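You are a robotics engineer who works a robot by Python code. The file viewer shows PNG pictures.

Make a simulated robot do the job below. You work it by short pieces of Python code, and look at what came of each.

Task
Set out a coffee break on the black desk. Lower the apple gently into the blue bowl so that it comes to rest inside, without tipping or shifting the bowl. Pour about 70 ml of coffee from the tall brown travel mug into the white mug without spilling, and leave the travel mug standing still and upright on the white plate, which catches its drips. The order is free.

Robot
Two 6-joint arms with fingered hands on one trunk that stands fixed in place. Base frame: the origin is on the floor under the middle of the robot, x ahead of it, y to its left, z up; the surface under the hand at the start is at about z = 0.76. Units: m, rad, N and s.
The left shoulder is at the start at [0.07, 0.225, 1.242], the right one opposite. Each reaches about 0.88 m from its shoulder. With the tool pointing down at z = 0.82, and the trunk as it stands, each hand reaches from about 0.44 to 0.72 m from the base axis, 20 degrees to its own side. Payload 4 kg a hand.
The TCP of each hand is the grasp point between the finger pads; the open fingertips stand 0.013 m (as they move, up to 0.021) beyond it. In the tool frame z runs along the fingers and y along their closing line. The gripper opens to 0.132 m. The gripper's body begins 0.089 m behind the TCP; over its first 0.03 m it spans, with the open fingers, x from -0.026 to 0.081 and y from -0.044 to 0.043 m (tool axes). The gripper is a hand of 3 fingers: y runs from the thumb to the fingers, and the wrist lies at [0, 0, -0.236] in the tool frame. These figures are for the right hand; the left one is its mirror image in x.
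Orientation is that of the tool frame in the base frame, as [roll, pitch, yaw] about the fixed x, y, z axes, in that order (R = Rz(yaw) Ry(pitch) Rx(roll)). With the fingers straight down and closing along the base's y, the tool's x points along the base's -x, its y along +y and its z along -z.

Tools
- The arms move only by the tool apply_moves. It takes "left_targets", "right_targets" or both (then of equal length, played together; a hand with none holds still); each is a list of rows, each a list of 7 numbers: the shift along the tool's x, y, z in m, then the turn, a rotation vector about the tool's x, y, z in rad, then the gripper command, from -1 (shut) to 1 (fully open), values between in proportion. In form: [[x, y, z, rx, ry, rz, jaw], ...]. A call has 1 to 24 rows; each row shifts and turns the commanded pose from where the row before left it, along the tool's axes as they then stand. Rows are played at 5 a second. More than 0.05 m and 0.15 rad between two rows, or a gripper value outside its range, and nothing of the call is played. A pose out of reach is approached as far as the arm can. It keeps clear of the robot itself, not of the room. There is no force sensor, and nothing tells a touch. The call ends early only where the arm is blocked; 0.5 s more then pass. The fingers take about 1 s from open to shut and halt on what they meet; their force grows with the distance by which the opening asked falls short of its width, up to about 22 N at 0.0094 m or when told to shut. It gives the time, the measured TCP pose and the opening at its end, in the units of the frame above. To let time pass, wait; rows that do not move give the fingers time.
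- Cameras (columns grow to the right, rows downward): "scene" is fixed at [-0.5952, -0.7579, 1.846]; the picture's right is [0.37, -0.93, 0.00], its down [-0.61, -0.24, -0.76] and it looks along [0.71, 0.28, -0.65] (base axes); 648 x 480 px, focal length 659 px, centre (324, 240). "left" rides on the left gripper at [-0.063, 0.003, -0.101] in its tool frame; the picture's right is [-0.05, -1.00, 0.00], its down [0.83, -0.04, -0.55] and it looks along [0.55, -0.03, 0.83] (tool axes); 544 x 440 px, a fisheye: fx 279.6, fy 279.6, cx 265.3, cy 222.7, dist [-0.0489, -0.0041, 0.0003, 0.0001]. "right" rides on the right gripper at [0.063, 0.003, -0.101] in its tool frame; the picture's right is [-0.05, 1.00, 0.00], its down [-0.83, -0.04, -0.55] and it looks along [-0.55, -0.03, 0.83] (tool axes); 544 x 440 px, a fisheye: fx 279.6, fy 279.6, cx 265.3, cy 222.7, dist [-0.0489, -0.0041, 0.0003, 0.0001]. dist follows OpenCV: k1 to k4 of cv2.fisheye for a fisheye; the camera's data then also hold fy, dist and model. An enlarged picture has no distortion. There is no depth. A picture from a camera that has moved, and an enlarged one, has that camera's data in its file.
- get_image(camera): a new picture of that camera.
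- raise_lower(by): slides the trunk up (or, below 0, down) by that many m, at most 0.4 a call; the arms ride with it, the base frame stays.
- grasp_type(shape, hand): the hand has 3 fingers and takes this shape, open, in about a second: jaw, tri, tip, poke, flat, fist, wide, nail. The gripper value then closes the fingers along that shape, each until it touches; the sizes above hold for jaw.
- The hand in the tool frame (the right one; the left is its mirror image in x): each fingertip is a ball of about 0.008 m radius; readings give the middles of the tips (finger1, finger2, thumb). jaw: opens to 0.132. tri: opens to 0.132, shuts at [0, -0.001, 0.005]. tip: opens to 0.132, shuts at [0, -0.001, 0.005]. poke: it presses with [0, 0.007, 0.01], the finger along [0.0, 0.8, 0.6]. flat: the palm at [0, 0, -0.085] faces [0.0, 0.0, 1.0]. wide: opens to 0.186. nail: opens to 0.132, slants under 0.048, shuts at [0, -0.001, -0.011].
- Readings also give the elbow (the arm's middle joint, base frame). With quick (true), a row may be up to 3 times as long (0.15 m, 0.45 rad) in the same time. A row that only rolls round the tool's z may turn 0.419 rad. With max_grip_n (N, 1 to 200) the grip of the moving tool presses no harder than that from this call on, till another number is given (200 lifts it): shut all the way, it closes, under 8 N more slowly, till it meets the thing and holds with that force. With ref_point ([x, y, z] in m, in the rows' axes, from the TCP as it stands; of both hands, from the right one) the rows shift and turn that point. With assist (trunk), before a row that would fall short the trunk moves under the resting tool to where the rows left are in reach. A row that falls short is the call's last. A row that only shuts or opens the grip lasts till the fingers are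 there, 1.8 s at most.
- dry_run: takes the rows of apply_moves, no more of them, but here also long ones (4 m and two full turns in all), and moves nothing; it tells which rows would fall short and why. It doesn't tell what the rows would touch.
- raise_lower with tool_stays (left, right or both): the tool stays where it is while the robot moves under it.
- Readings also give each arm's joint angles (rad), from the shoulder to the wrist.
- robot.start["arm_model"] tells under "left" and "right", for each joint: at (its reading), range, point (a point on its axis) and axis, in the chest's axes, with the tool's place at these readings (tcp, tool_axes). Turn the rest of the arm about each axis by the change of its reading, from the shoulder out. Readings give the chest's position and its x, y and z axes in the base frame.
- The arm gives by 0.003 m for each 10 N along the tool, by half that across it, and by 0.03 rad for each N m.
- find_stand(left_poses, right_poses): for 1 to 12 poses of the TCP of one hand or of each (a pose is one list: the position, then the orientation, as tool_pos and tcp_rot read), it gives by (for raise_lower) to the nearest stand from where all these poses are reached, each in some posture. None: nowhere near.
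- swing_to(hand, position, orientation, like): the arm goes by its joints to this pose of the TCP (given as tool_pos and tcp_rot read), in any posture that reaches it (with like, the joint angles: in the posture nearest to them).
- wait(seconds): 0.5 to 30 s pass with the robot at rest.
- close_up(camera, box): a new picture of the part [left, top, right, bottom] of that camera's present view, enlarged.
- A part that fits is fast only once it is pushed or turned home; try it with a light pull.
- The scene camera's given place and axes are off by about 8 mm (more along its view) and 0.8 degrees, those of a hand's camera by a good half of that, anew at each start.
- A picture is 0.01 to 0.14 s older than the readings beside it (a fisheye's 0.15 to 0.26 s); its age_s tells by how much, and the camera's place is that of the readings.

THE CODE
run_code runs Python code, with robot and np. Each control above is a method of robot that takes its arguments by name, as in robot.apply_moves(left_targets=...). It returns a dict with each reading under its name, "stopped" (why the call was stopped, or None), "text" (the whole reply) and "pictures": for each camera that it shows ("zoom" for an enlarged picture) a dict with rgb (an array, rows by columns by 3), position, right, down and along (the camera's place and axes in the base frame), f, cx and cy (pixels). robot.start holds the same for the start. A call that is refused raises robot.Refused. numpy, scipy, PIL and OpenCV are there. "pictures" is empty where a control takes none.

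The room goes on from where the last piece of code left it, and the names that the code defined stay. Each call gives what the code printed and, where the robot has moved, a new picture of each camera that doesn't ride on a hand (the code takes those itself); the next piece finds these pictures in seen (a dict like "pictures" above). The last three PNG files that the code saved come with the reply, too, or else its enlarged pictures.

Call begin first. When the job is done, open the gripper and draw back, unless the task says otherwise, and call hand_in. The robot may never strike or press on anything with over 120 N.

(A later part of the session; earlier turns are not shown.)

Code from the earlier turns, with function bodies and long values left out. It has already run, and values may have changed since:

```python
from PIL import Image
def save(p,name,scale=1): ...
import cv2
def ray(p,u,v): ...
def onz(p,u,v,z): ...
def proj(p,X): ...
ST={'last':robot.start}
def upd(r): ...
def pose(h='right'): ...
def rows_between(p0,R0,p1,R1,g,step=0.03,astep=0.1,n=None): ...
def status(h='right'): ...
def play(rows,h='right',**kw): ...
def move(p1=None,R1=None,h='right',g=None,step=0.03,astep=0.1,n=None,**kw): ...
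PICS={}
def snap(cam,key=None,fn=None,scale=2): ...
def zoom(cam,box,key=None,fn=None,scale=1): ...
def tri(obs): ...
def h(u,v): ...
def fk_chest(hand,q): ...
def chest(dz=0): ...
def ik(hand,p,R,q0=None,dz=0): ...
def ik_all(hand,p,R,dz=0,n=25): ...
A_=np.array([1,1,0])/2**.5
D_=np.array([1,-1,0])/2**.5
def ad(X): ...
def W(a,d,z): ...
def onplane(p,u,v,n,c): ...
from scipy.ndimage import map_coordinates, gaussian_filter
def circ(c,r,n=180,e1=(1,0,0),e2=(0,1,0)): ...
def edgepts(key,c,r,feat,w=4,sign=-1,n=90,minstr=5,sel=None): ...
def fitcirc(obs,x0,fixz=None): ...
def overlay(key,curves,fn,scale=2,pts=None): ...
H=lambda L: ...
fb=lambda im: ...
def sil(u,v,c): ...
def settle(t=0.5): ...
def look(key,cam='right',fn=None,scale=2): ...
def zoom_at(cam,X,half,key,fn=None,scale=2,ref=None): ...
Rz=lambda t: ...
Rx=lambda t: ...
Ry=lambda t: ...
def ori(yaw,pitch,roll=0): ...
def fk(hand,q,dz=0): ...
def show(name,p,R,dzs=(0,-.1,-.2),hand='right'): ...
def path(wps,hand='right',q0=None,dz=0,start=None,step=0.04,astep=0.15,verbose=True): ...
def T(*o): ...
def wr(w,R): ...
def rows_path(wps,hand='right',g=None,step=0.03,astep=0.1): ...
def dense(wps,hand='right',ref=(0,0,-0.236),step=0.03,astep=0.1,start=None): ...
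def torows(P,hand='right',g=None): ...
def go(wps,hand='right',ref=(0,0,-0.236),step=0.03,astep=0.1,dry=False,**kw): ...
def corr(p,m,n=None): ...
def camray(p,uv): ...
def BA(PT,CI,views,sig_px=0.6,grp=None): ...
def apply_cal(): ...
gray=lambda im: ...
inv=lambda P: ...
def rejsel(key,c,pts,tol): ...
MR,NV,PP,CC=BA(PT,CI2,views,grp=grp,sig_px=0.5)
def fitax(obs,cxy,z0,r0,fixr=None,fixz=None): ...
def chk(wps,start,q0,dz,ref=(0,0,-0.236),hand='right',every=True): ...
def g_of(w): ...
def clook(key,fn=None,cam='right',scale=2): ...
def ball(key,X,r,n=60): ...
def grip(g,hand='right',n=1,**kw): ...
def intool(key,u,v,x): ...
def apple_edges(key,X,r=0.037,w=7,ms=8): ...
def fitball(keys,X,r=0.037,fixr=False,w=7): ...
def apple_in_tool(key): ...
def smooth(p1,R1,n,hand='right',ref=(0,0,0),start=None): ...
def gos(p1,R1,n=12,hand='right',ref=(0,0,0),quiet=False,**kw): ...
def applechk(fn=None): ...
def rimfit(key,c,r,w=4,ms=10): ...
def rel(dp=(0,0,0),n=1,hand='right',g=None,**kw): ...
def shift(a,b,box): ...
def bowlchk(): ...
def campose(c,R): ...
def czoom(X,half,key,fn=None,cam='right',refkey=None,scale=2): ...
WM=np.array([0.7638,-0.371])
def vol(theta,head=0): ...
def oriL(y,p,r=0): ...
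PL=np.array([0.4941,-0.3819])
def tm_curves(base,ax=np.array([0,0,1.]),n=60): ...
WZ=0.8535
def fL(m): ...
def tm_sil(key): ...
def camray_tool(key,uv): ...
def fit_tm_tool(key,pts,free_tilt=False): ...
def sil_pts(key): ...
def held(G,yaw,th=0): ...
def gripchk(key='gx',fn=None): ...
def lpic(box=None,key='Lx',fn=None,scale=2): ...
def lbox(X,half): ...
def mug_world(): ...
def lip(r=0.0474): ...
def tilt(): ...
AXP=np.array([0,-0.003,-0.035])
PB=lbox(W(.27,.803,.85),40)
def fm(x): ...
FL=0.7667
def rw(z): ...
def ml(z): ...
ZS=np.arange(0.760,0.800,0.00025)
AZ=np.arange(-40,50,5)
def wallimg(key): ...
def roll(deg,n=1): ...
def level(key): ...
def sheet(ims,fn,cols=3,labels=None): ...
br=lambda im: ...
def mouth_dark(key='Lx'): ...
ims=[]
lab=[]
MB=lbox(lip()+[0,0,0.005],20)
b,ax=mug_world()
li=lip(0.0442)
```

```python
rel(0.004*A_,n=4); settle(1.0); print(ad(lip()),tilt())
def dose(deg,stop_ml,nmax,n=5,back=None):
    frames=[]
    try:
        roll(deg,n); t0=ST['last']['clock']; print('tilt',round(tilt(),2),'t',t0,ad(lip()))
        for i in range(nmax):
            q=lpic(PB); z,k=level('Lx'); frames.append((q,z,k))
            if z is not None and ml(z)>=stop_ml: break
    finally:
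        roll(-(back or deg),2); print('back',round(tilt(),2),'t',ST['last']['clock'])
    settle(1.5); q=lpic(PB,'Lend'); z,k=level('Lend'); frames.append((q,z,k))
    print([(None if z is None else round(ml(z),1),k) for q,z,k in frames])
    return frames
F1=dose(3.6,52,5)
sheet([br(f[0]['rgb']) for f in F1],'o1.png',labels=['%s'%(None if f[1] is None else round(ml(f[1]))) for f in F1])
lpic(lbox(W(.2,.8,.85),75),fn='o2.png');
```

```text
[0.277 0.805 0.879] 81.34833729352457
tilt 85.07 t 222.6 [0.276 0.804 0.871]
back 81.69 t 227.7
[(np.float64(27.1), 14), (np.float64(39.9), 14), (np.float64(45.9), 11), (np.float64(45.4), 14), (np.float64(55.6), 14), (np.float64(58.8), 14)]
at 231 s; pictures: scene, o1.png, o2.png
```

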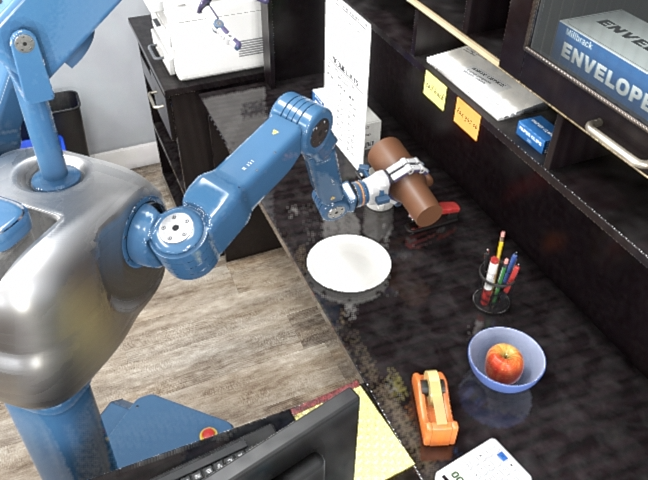

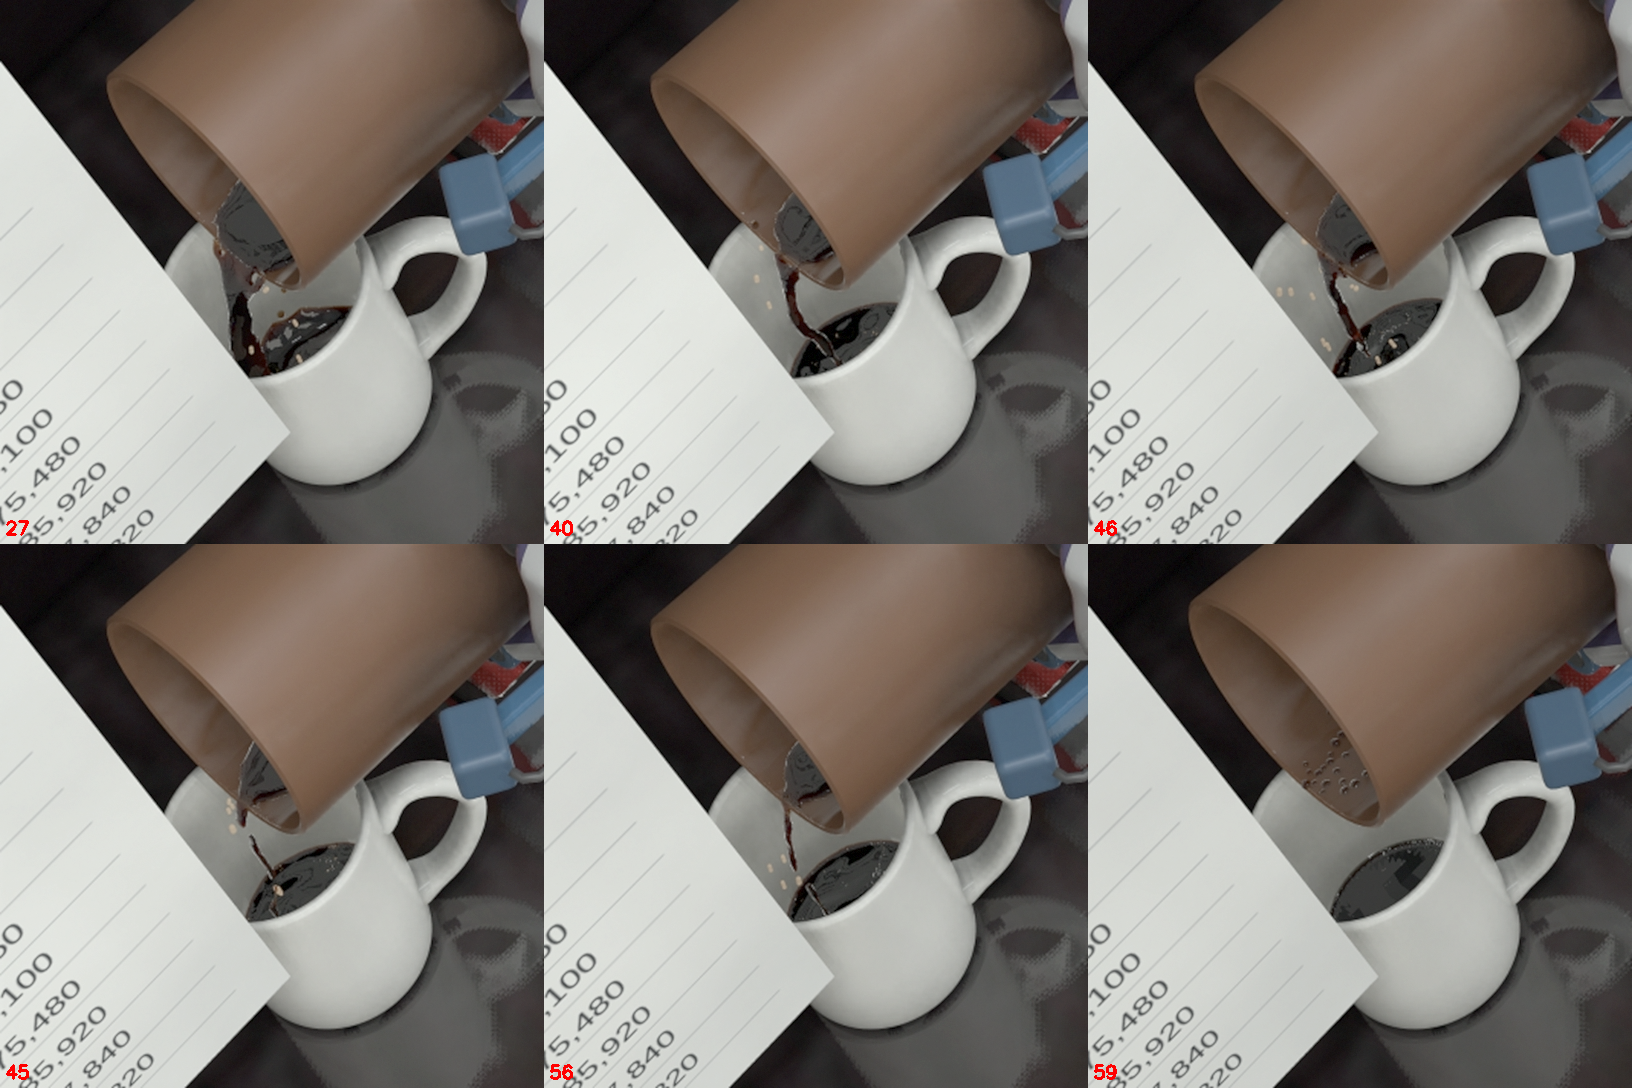

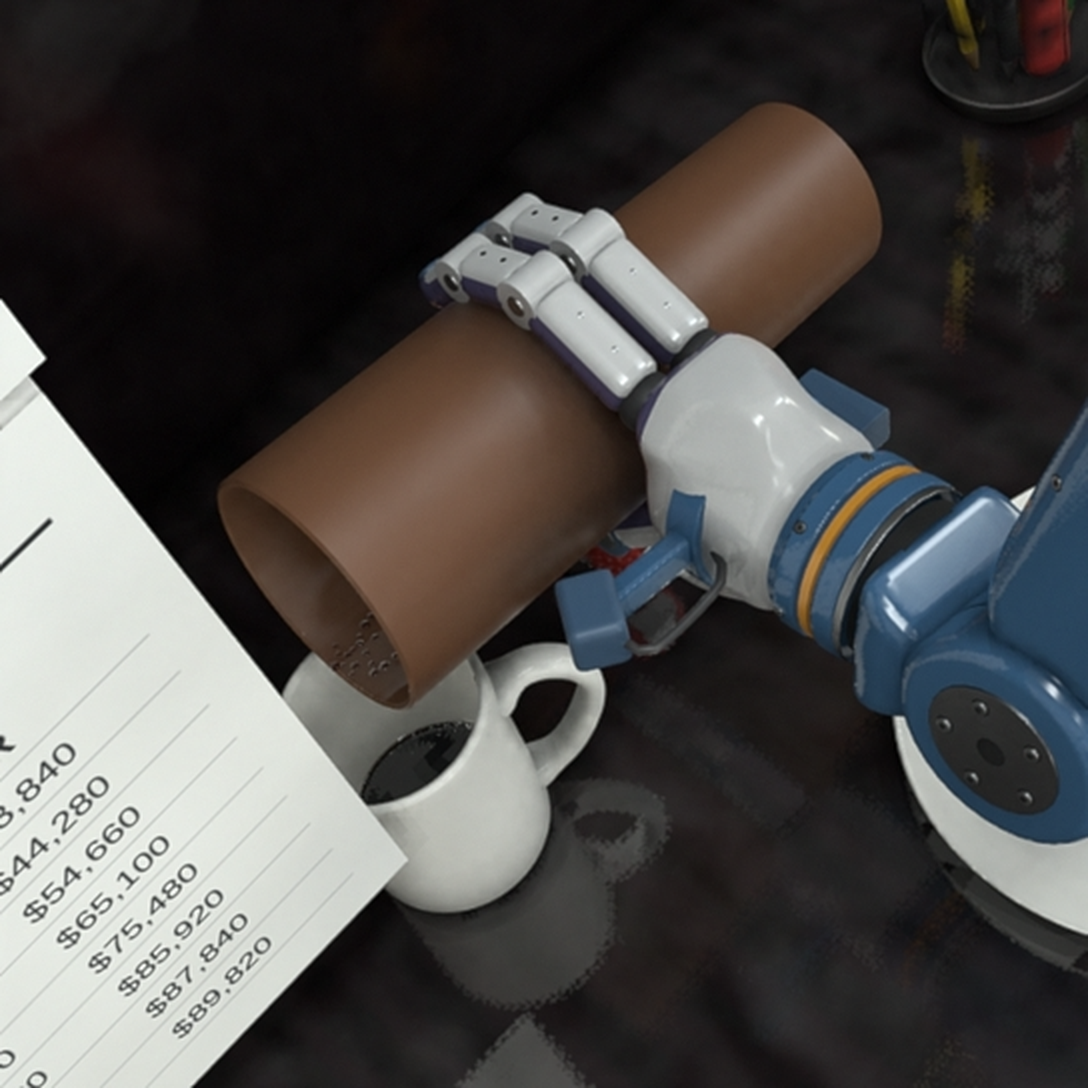

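```python
settle(3)
GB=lbox(np.r_[WM,0.82],22)
def gauge(fn='o1.png'):
    p=lpic(GB,'Lg'); z,k=level('Lg'); print('level',z,k,None if z is None else ml(z))
    q=dict(p); q['rgb']=br(p['rgb']); PICS['Lgb']=q
    overlay('Lgb',[circ([*WM,WZ],.04,90),circ([*WM,FL],.034,90),circ([*WM,.7857],rw(.7857),90)],fn)
    w=wallimg('Lg'); m=np.median(w[4:14],0); print([(round(float(ml(z_))),int(v)) for z_,v in zip(ZS[64:120:2],m[64:120:2])])
gauge()
print('cam drift',shift(PICS['Lp0'],lpic(PB),(100,380,440,500)))
```

```text
level 0.7826249999999975 14 58.36627680091398
[(34, 32), (36, 32), (38, 33), (39, 33), (41, 33), (43, 32), (45, 29), (47, 23), (49, 14), (51, 9), (52, 15), (54, 25), (56, 38), (58, 49), (60, 63), (62, 74), (63, 79), (65, 80), (67, 79), (69, 80), (71, 80), (73, 81), (75, 81), (76, 81), (78, 81), (80, 82), (82, 82), (84, 82)]
cam drift [ 0.01 -0.03]
at 234 s; pictures: scene, o1.png
```

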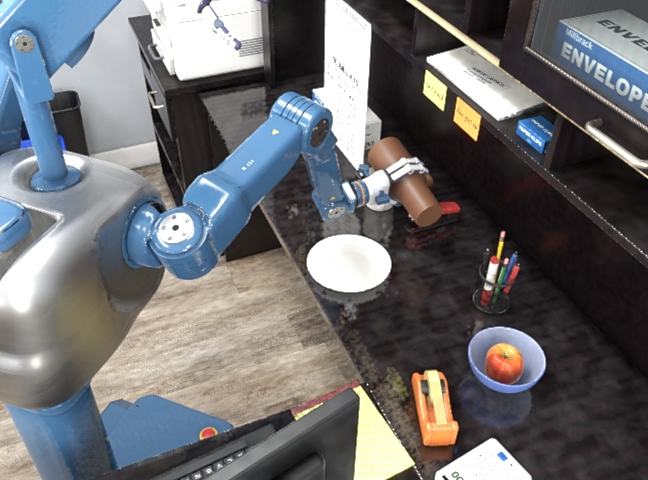

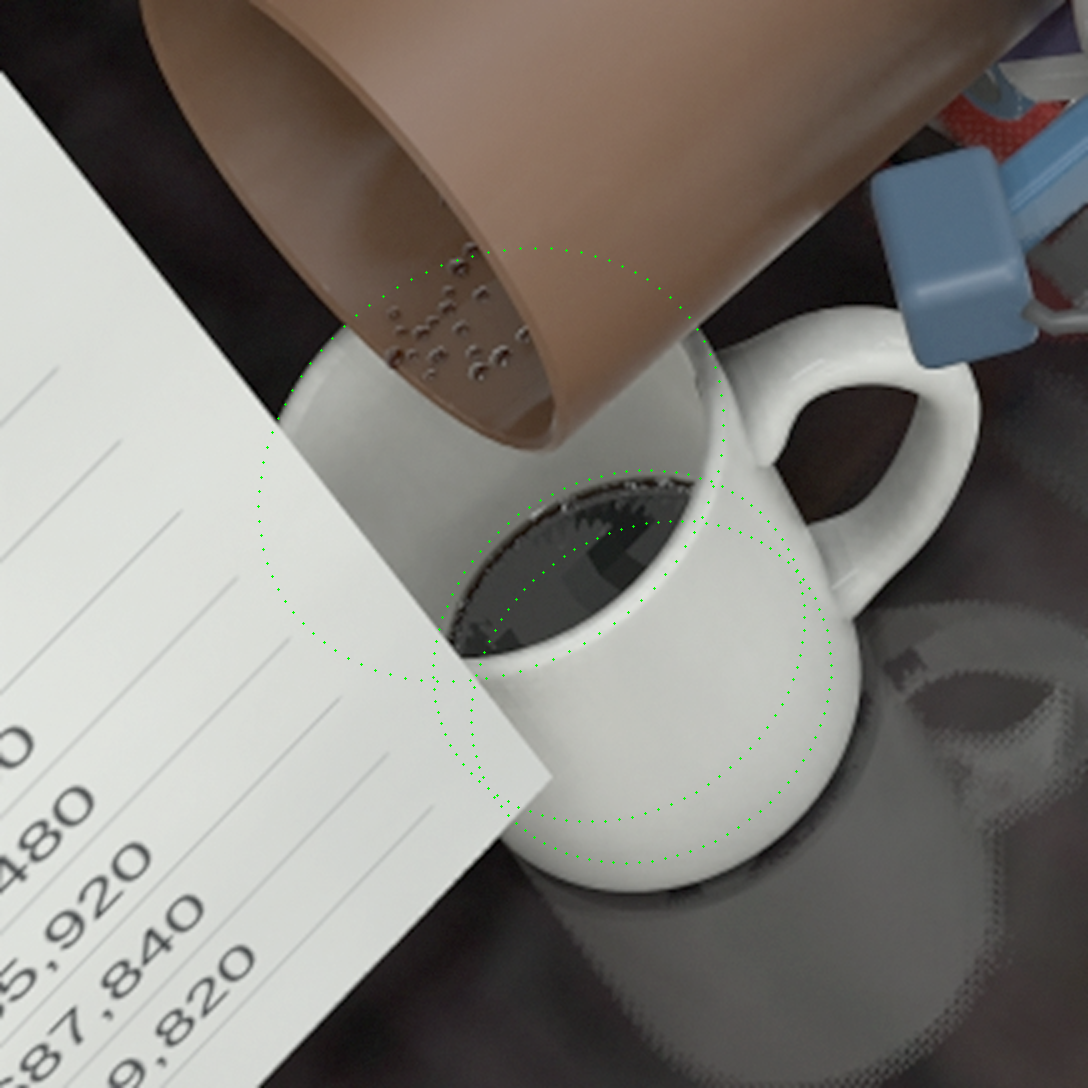

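```python
roll(2.4,5); settle(1.0); print(tilt())
d=85.55-tilt()
F2=dose(d,68.5,6,n=4,back=3.6)
sheet([br(f[0]['rgb']) for f in F2],'o2.png',labels=['%s'%(None if f[1] is None else round(ml(f[1]))) for f in F2])
settle(3); gauge()
```

```text
83.69746425356095
tilt 85.82 t 238.1 [0.275 0.805 0.87 ]
back 82.38 t 240.8
[(np.float64(66.2), 14), (np.float64(72.7), 14), (np.float64(74.1), 14)]
level 0.7862499999999971 14 71.80117754893466
[(34, 35), (36, 35), (38, 35), (39, 35), (41, 35), (43, 35), (45, 35), (47, 35), (49, 35), (51, 34), (52, 35), (54, 36), (56, 36), (58, 33), (60, 27), (62, 20), (63, 11), (65, 13), (67, 22), (69, 33), (71, 47), (73, 65), (75, 79), (76, 86), (78, 87), (80, 86), (82, 87), (84, 87)]
at 248 s; pictures: scene, o2.png, o1.png
```

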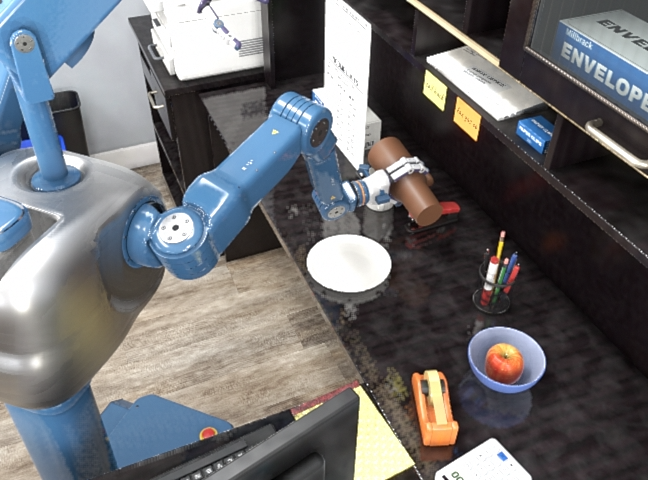

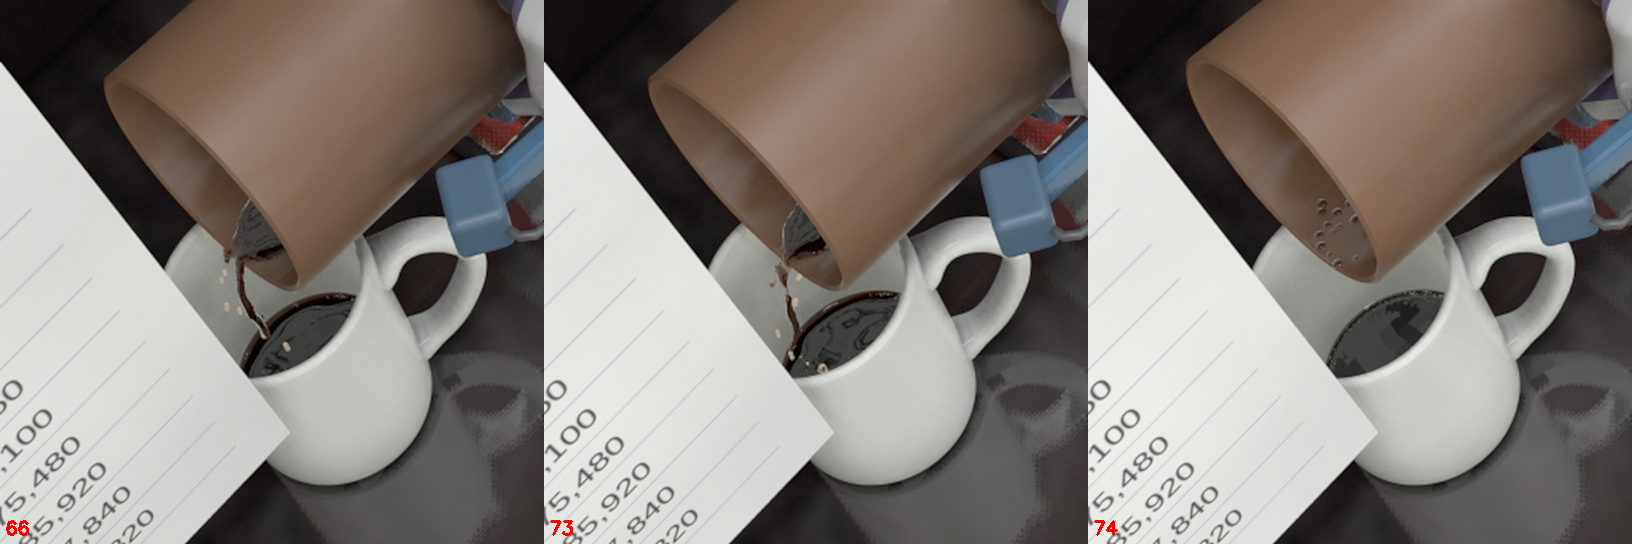

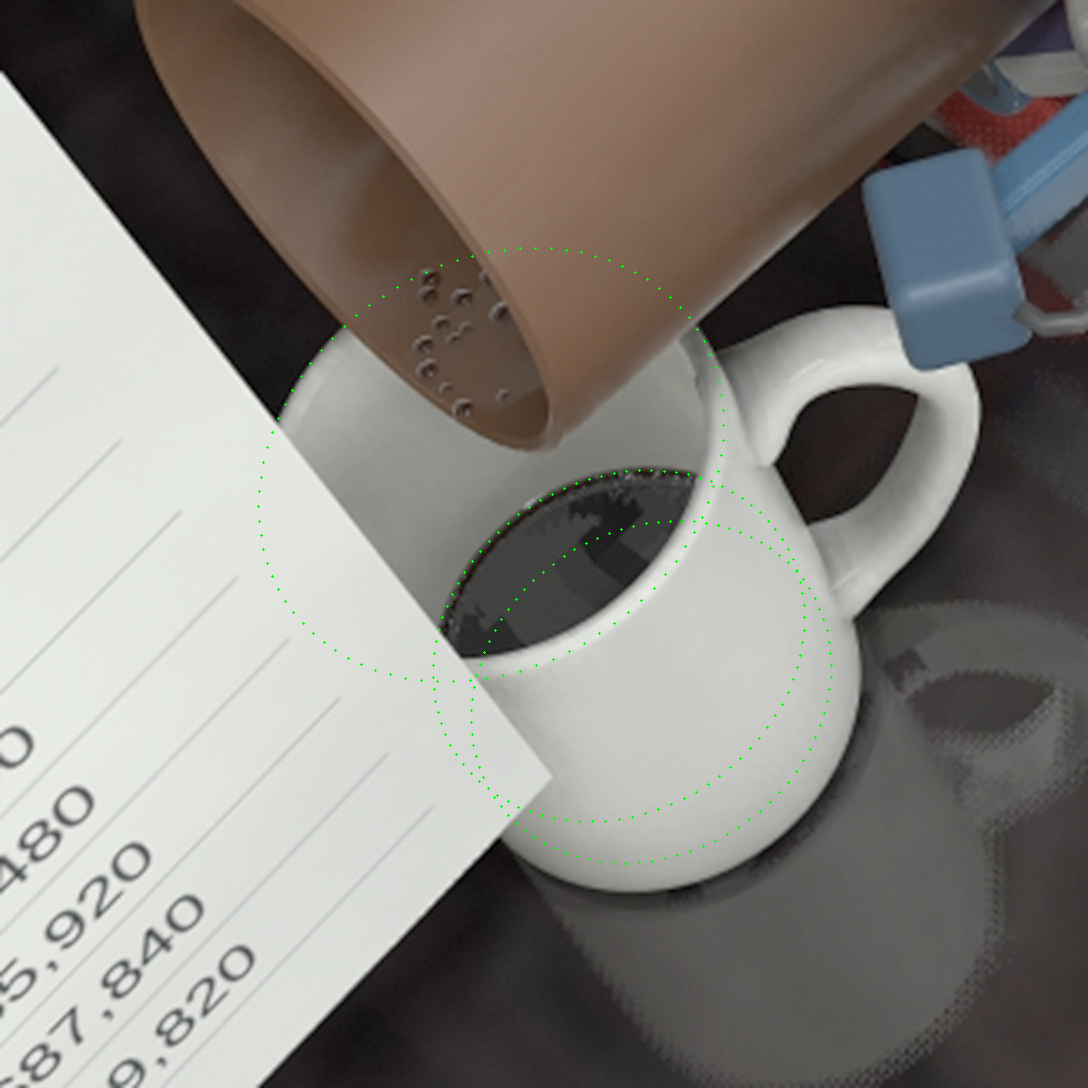

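```python
gos(*held(W(0.154,0.804,0.915),-45,70),8,ref=AXP)
gos(*held(W(0.15,0.803,0.932),-45,58),8,ref=AXP)
gos(*held(W(0.14,0.803,0.962),-45,30),12,ref=AXP)
gos(*held(W(0.13,0.80,0.965),-45,0),12,ref=AXP); gripchk()
gauge('o1.png')
q=ST['last']['right_joint angles']
for y in (-45,-35,-25):
    R=ori(y,0); P=held(np.r_[PL,0.886],y)[0]
    print(y,[ (ik('right',P-b*R[:,2]+[0,0,u],R,q)[0].round(2),round(ik('right',P-b*R[:,2]+[0,0,u],R,q)[1],4)) for b,u in ((0,0),(0.10,0),(0.10,0.15))])
```

```text
t 249.4 right pos [0.6987, -0.4852, 0.918] rot [1.569, -0.348, 0.787] gap 0.062 q [1.983, 0.274, 0.0, 1.593, 0.546, 1.318, 0.077] elb [0.3658, -0.3146, 1.2096] chest [0.0222, -0.0008, 1.1143] stopped None
t 252.2 right pos [0.6974, -0.4868, 0.9358] rot [1.574, -0.562, 0.781] gap 0.062 q [2.035, 0.288, 0.0, 1.628, 0.543, 1.309, 0.267] elb [0.3588, -0.3161, 1.226] chest [0.0223, -0.0008, 1.1143] stopped None
t 255.4 right pos [0.6909, -0.4952, 0.963] rot [1.56, -1.048, 0.794] gap 0.062 q [2.119, 0.337, 0.0, 1.693, 0.499, 1.318, 0.719] elb [0.347, -0.3309, 1.2484] chest [0.0223, -0.0007, 1.1143] stopped None
t 258.3 right pos [0.6794, -0.5033, 0.9642] rot [-1.691, -1.567, -2.235] gap 0.062 q [2.147, 0.377, 0.0, 1.738, 0.463, 1.337, 1.241] elb [0.3413, -0.3464, 1.2568] chest [0.0223, -0.0008, 1.1143] stopped None
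  sil [428.91 429.66 428.01] [[0.0119, 0.0296, 0.0043], [-0.0117, 0.0292, 0.0037], [0.0, -0.0496, 0.003]]
level 0.7861249999999971 14 71.33698263113098
[(34, 47), (36, 47), (38, 47), (39, 47), (41, 47), (43, 47), (45, 47), (47, 47), (49, 46), (51, 45), (52, 45), (54, 47), (56, 48), (58, 45), (60, 39), (62, 28), (63, 20), (65, 21), (67, 31), (69, 57), (71, 91), (73, 122), (75, 140), (76, 137), (78, 134), (80, 136), (82, 137), (84, 138)]
-45 [(array([1.96, 0.1 , 0.  , 2.19, 0.71, 1.79, 1.71]), np.float64(0.0)), (array([ 1.89, -0.4 ,  0.  ,  2.36,  1.15,  1.68,  2.08]), np.float64(0.0066)), (array([ 2.36, -0.4 ,  0.  ,  2.51,  1.09,  1.54,  1.89]), np.float64(0.0473))]
-35 [(array([1.95, 0.3 , 0.  , 2.25, 0.35, 1.91, 1.58]), np.float64(0.0)), (array([ 1.83, -0.14,  0.  ,  2.44,  0.85,  2.  ,  2.06]), np.float64(0.0)), (array([ 2.28, -0.4 ,  0.  ,  2.51,  1.07,  1.66,  1.96]), np.float64(0.0588))]
-25 [(array([ 1.97,  0.55,  0.  ,  2.27, -0.08,  1.92,  1.35]), np.float64(0.0)), (array([ 1.88, -0.08,  0.  ,  2.5 ,  0.71,  2.01,  1.99]), np.float64(0.0314)), (array([ 2.16, -0.12,  0.  ,  2.51,  0.82,  2.01,  1.92]), np.float64(0.078))]
at 258 s; pictures: scene, o1.png
```

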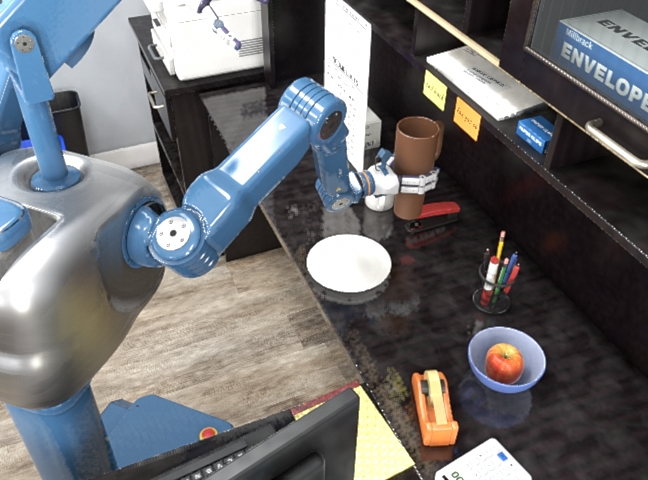

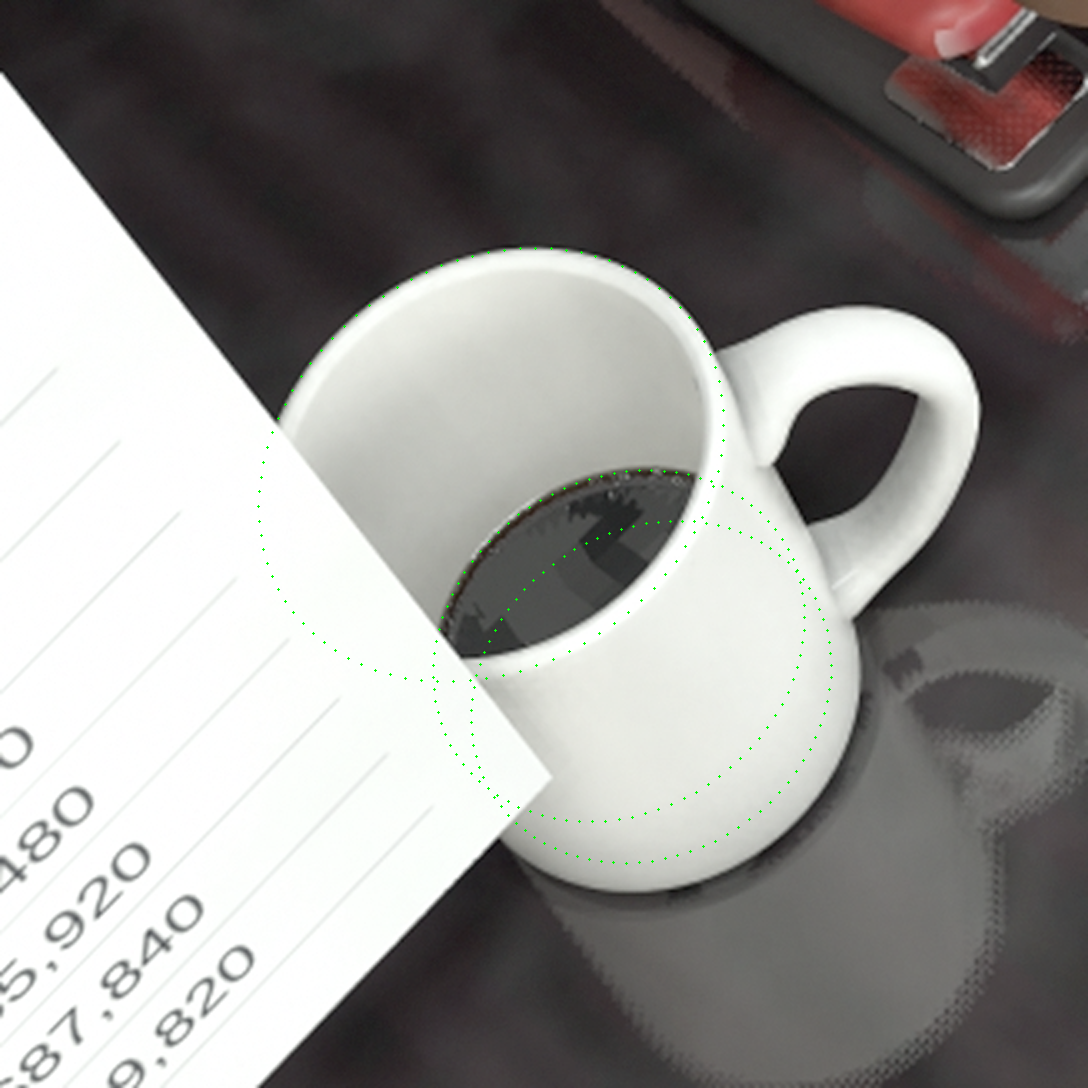

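```python
gos(*held(W(0.10,0.70,0.945),-42),10,ref=AXP)
gos(*held(np.r_[PL,0.925],-40),12,ref=AXP); gripchk()
gos(*held(np.r_[PL,0.898],-40),10,ref=AXP); settle(); status()
b,ax=mug_world(); print(b,ax)
SB=[305,215,395,295]
sp0=zoom('scene',SB,fn='o2.png',scale=2)
LB2=lbox(np.r_[PL,0.88],62); lpic(LB2,'Lq'); overlay('Lq',tm_curves(b,ax)+[circ(CC['plate'][:3],.1)],'o1.png')
```

```text
t 260.8 right pos [0.5894, -0.448, 0.9455] rot [1.757, -1.568, 0.649] gap 0.0621 q [2.18, 0.353, 0.0, 2.107, 0.429, 1.628, 1.381] elb [0.3337, -0.3381, 1.2651] chest [0.0222, -0.0007, 1.1143] stopped None
t 263.8 right pos [0.5186, -0.4075, 0.9251] rot [2.045, -1.566, 0.399] gap 0.062 q [2.091, 0.234, 0.0, 2.32, 0.511, 1.85, 1.593] elb [0.3546, -0.3014, 1.2432] chest [0.022, -0.0007, 1.1143] stopped None
  sil [428.93 429.67 427.99] [[0.0119, 0.0296, 0.0043], [-0.0117, 0.0292, 0.0037], [0.0, -0.0496, 0.003]]
t 266.1 right pos [0.5201, -0.4062, 0.8967] rot [-1.959, -1.564, -1.878] gap 0.062 q [1.995, 0.204, 0.0, 2.253, 0.531, 1.855, 1.651] elb [0.3732, -0.2899, 1.2167] chest [0.022, -0.0006, 1.1143] stopped None
t 266.6 right pos [0.5201, -0.4063, 0.8968] rot [-1.975, -1.565, -1.866] gap 0.062 q [1.995, 0.204, 0.0, 2.253, 0.531, 1.855, 1.651] elb [0.3732, -0.2899, 1.2167] chest [0.022, -0.0007, 1.1143] stopped None
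[ 0.49545074 -0.38080738  0.77689779] [-0.00168634 -0.00554556  0.9999832 ]
at 267 s; pictures: scene, o2.png, o1.png
```

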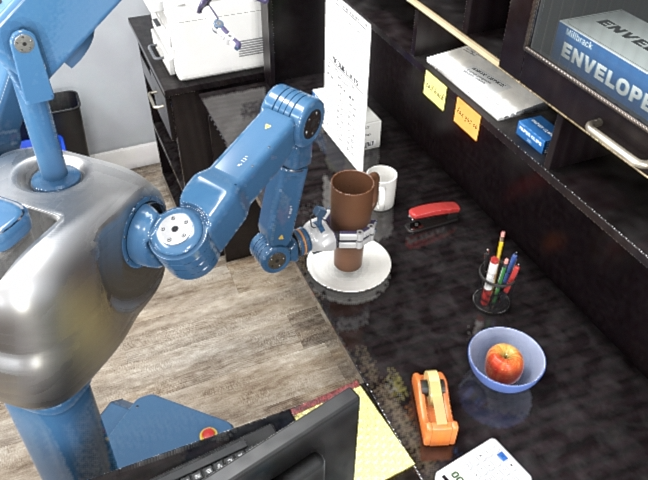

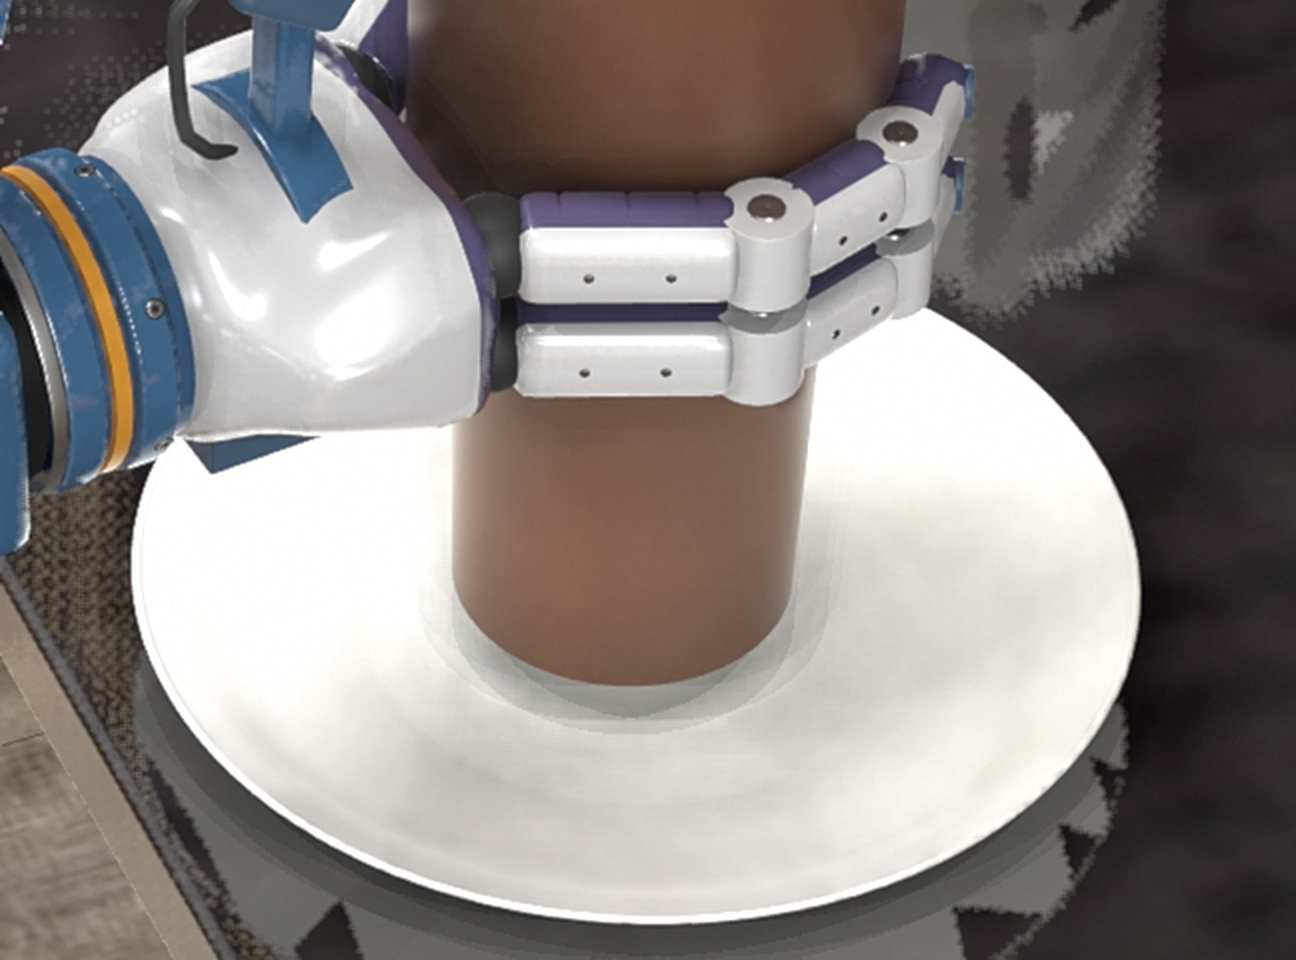

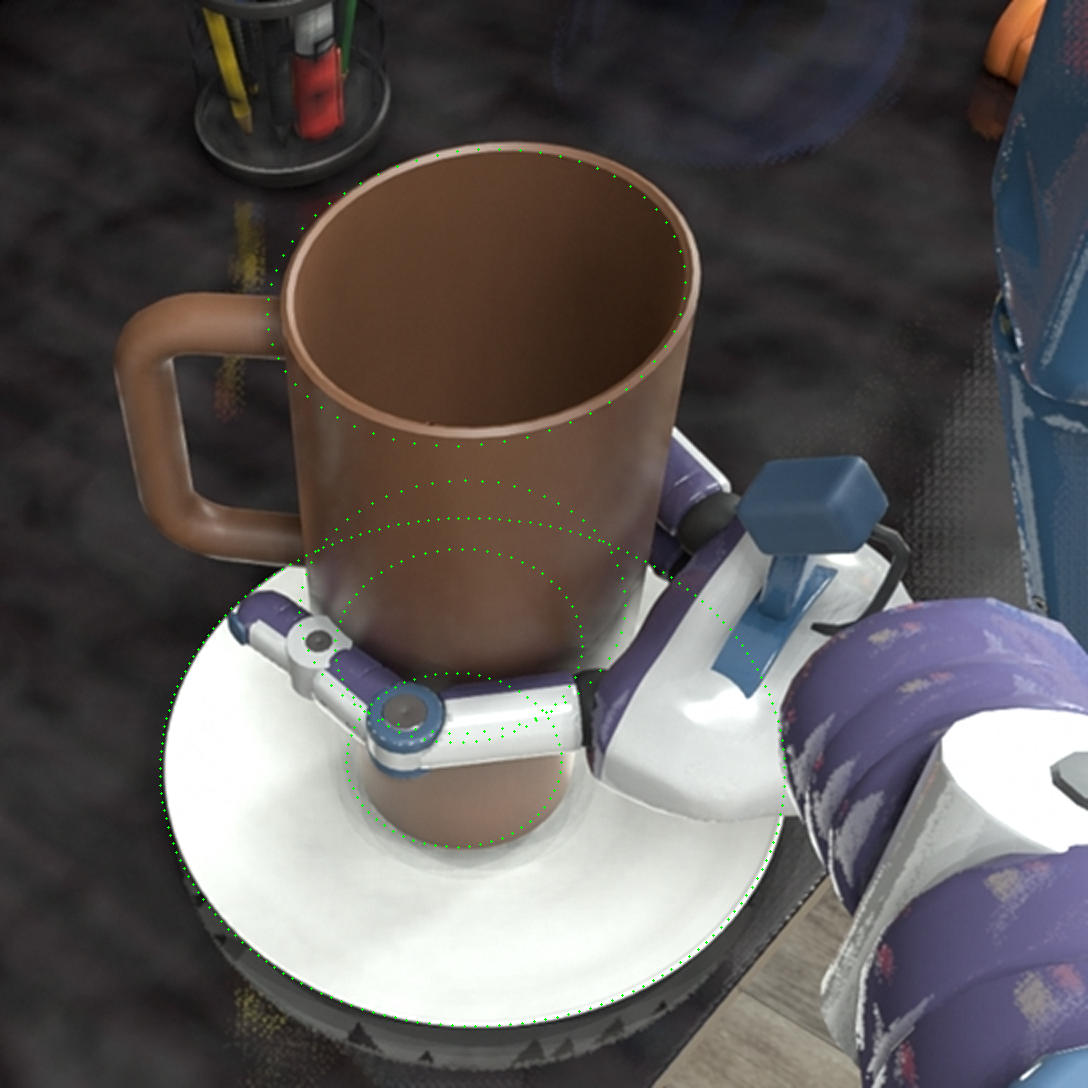

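```python
def base_row(p):
    im=p['rgb'].astype(float); f=(im[300:400,295:335,0]-im[300:400,295:335,2]).mean(1); g=-np.gradient(gaussian_filter(f,1)); j=g.argmax()
    return 300+j+0.5*(g[j-1]-g[j+1])/(g[j-1]-2*g[j]+g[j+1])
prev=sp0; b0=base_row(sp0); print(b0)
for i in range(8):
    rel((0,0,-0.002),n=2); settle(0.5); sp=zoom('scene',SB); b1=base_row(sp)
    hs_=shift(prev,sp,(260,85,410,195)); print(i,ST['last']['right_tool_pos'],'base',round(b1,2),round(b1-b0,2),'hand',hs_)
    stop=(b1-b0)<1.2; prev=sp; b0=b1
    if stop: break
save(sp,'o2.png',2)
```

```text
341.97101983194307
0 [0.5195, -0.4077, 0.8964] base 346.84 4.87 hand [0.59 5.26]
1 [0.5201, -0.4068, 0.8934] base 350.09 3.25 hand [-2.06  3.73]
2 [0.5204, -0.4078, 0.8917] base 353.99 3.89 hand [3.57 4.44]
3 [0.5194, -0.4082, 0.8897] base 358.64 4.65 hand [-1.37  5.05]
4 [0.5202, -0.4072, 0.8885] base 360.66 2.03 hand [-2.44  2.47]
5 [0.5202, -0.4071, 0.886] base 364.0 3.33 hand [1.72 3.75]
6 [0.5199, -0.4056, 0.8852] base 365.29 1.3 hand [-2.41  1.49]
7 [0.5187, -0.4058, 0.8843] base 366.22 0.93 hand [-1.22  1.12]
at 276 s; pictures: scene, o2.png
```

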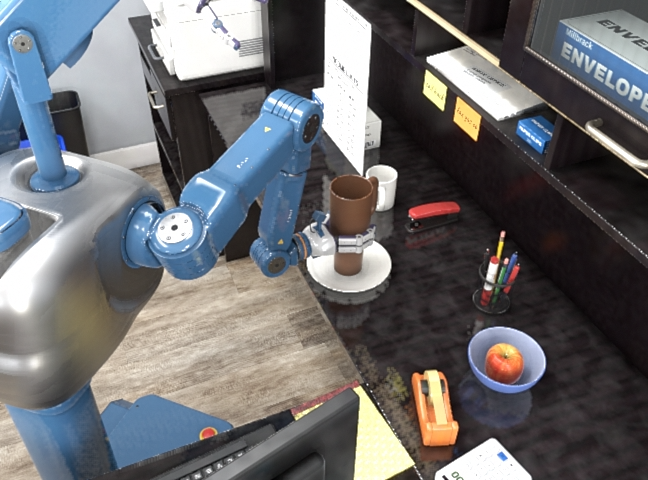

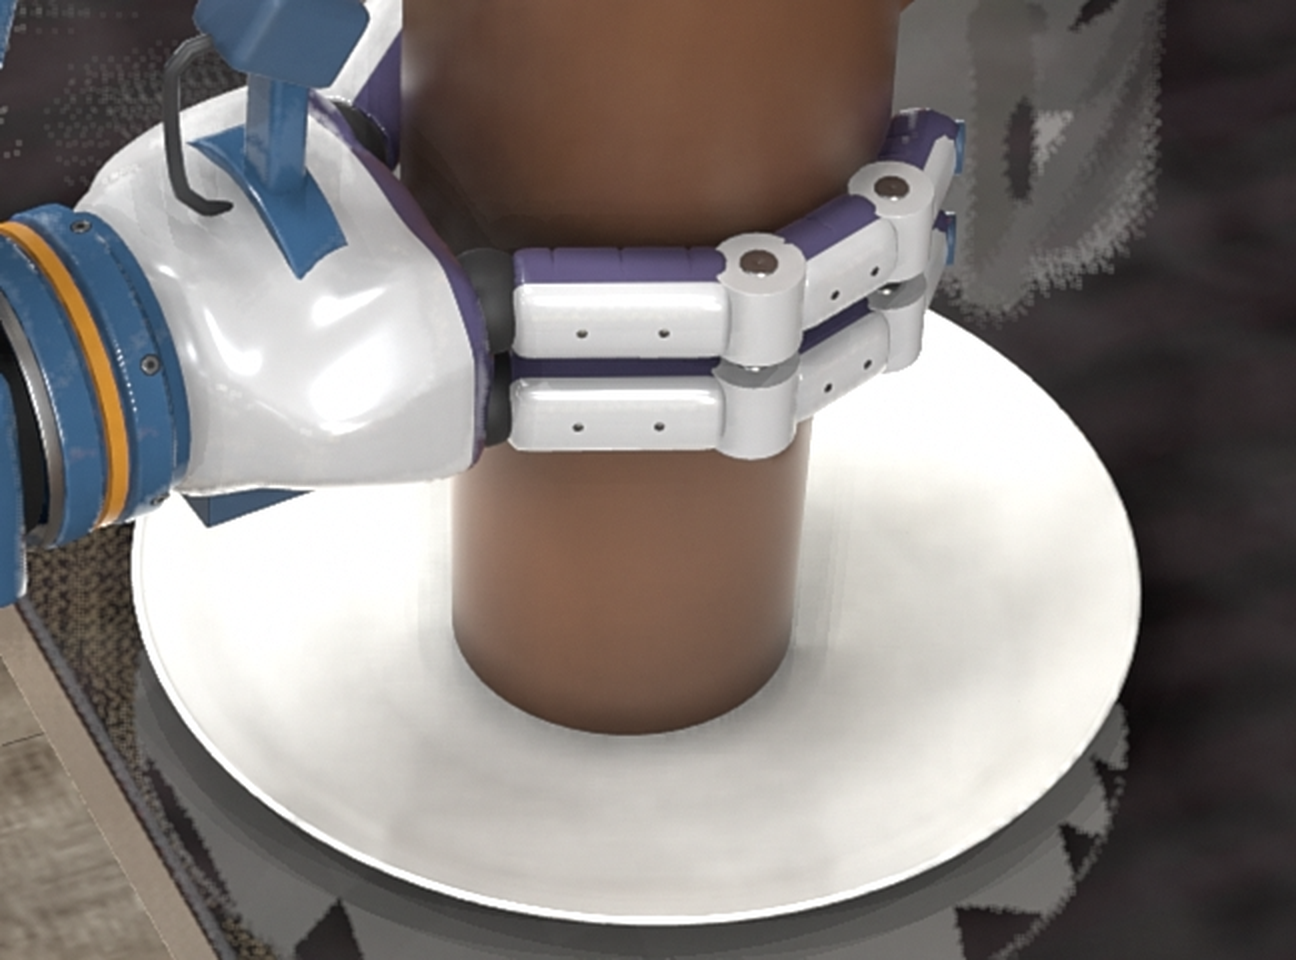

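```python
rel((0,0,0.0015),n=2); settle(0.5); status()
l0=lpic(LB2,'Lq0')
grip(g_of(0.075),n=2); grip(g_of(0.108),n=2); settle(1)
l1=lpic(LB2,'Lq1',fn='o1.png'); print('rim shift',shift(l0,l1,(50,60,360,215)))
sp=zoom('scene',SB,fn='o2.png',scale=2); print(base_row(sp))
```

```text
t 277.6 right pos [0.5188, -0.4064, 0.8838] rot [-2.342, -1.566, -1.496] gap 0.062 q [1.95, 0.197, 0.0, 2.222, 0.536, 1.859, 1.665] elb [0.3737, -0.2907, 1.2052] chest [0.0203, 0.0, 1.1151] stopped None
t 279.8 right pos [0.52, -0.4078, 0.884] rot [-1.64, -1.567, -2.198] gap 0.08 q [1.943, 0.195, 0.0, 2.215, 0.536, 1.862, 1.665] elb [0.3777, -0.2879, 1.1981] chest [0.0205, -0.0001, 1.1151] stopped None
[[0.0124, 0.0449, 0.0045], [-0.0129, 0.0458, 0.005], [0.0004, -0.0561, 0.0036]]
t 281.1 right pos [0.5198, -0.4079, 0.884] rot [-1.711, -1.568, -2.126] gap 0.1155 q [1.943, 0.197, 0.0, 2.215, 0.536, 1.862, 1.663] elb [0.3777, -0.2879, 1.1981] chest [0.0205, -0.0001, 1.1151] stopped None
[[0.0119, 0.0616, 0.0045], [-0.0116, 0.0623, 0.0053], [0.0002, -0.0736, 0.004]]
rim shift [-5.57 -6.06]
367.384591615516
at 285 s; pictures: scene, o1.png, o2.png
```

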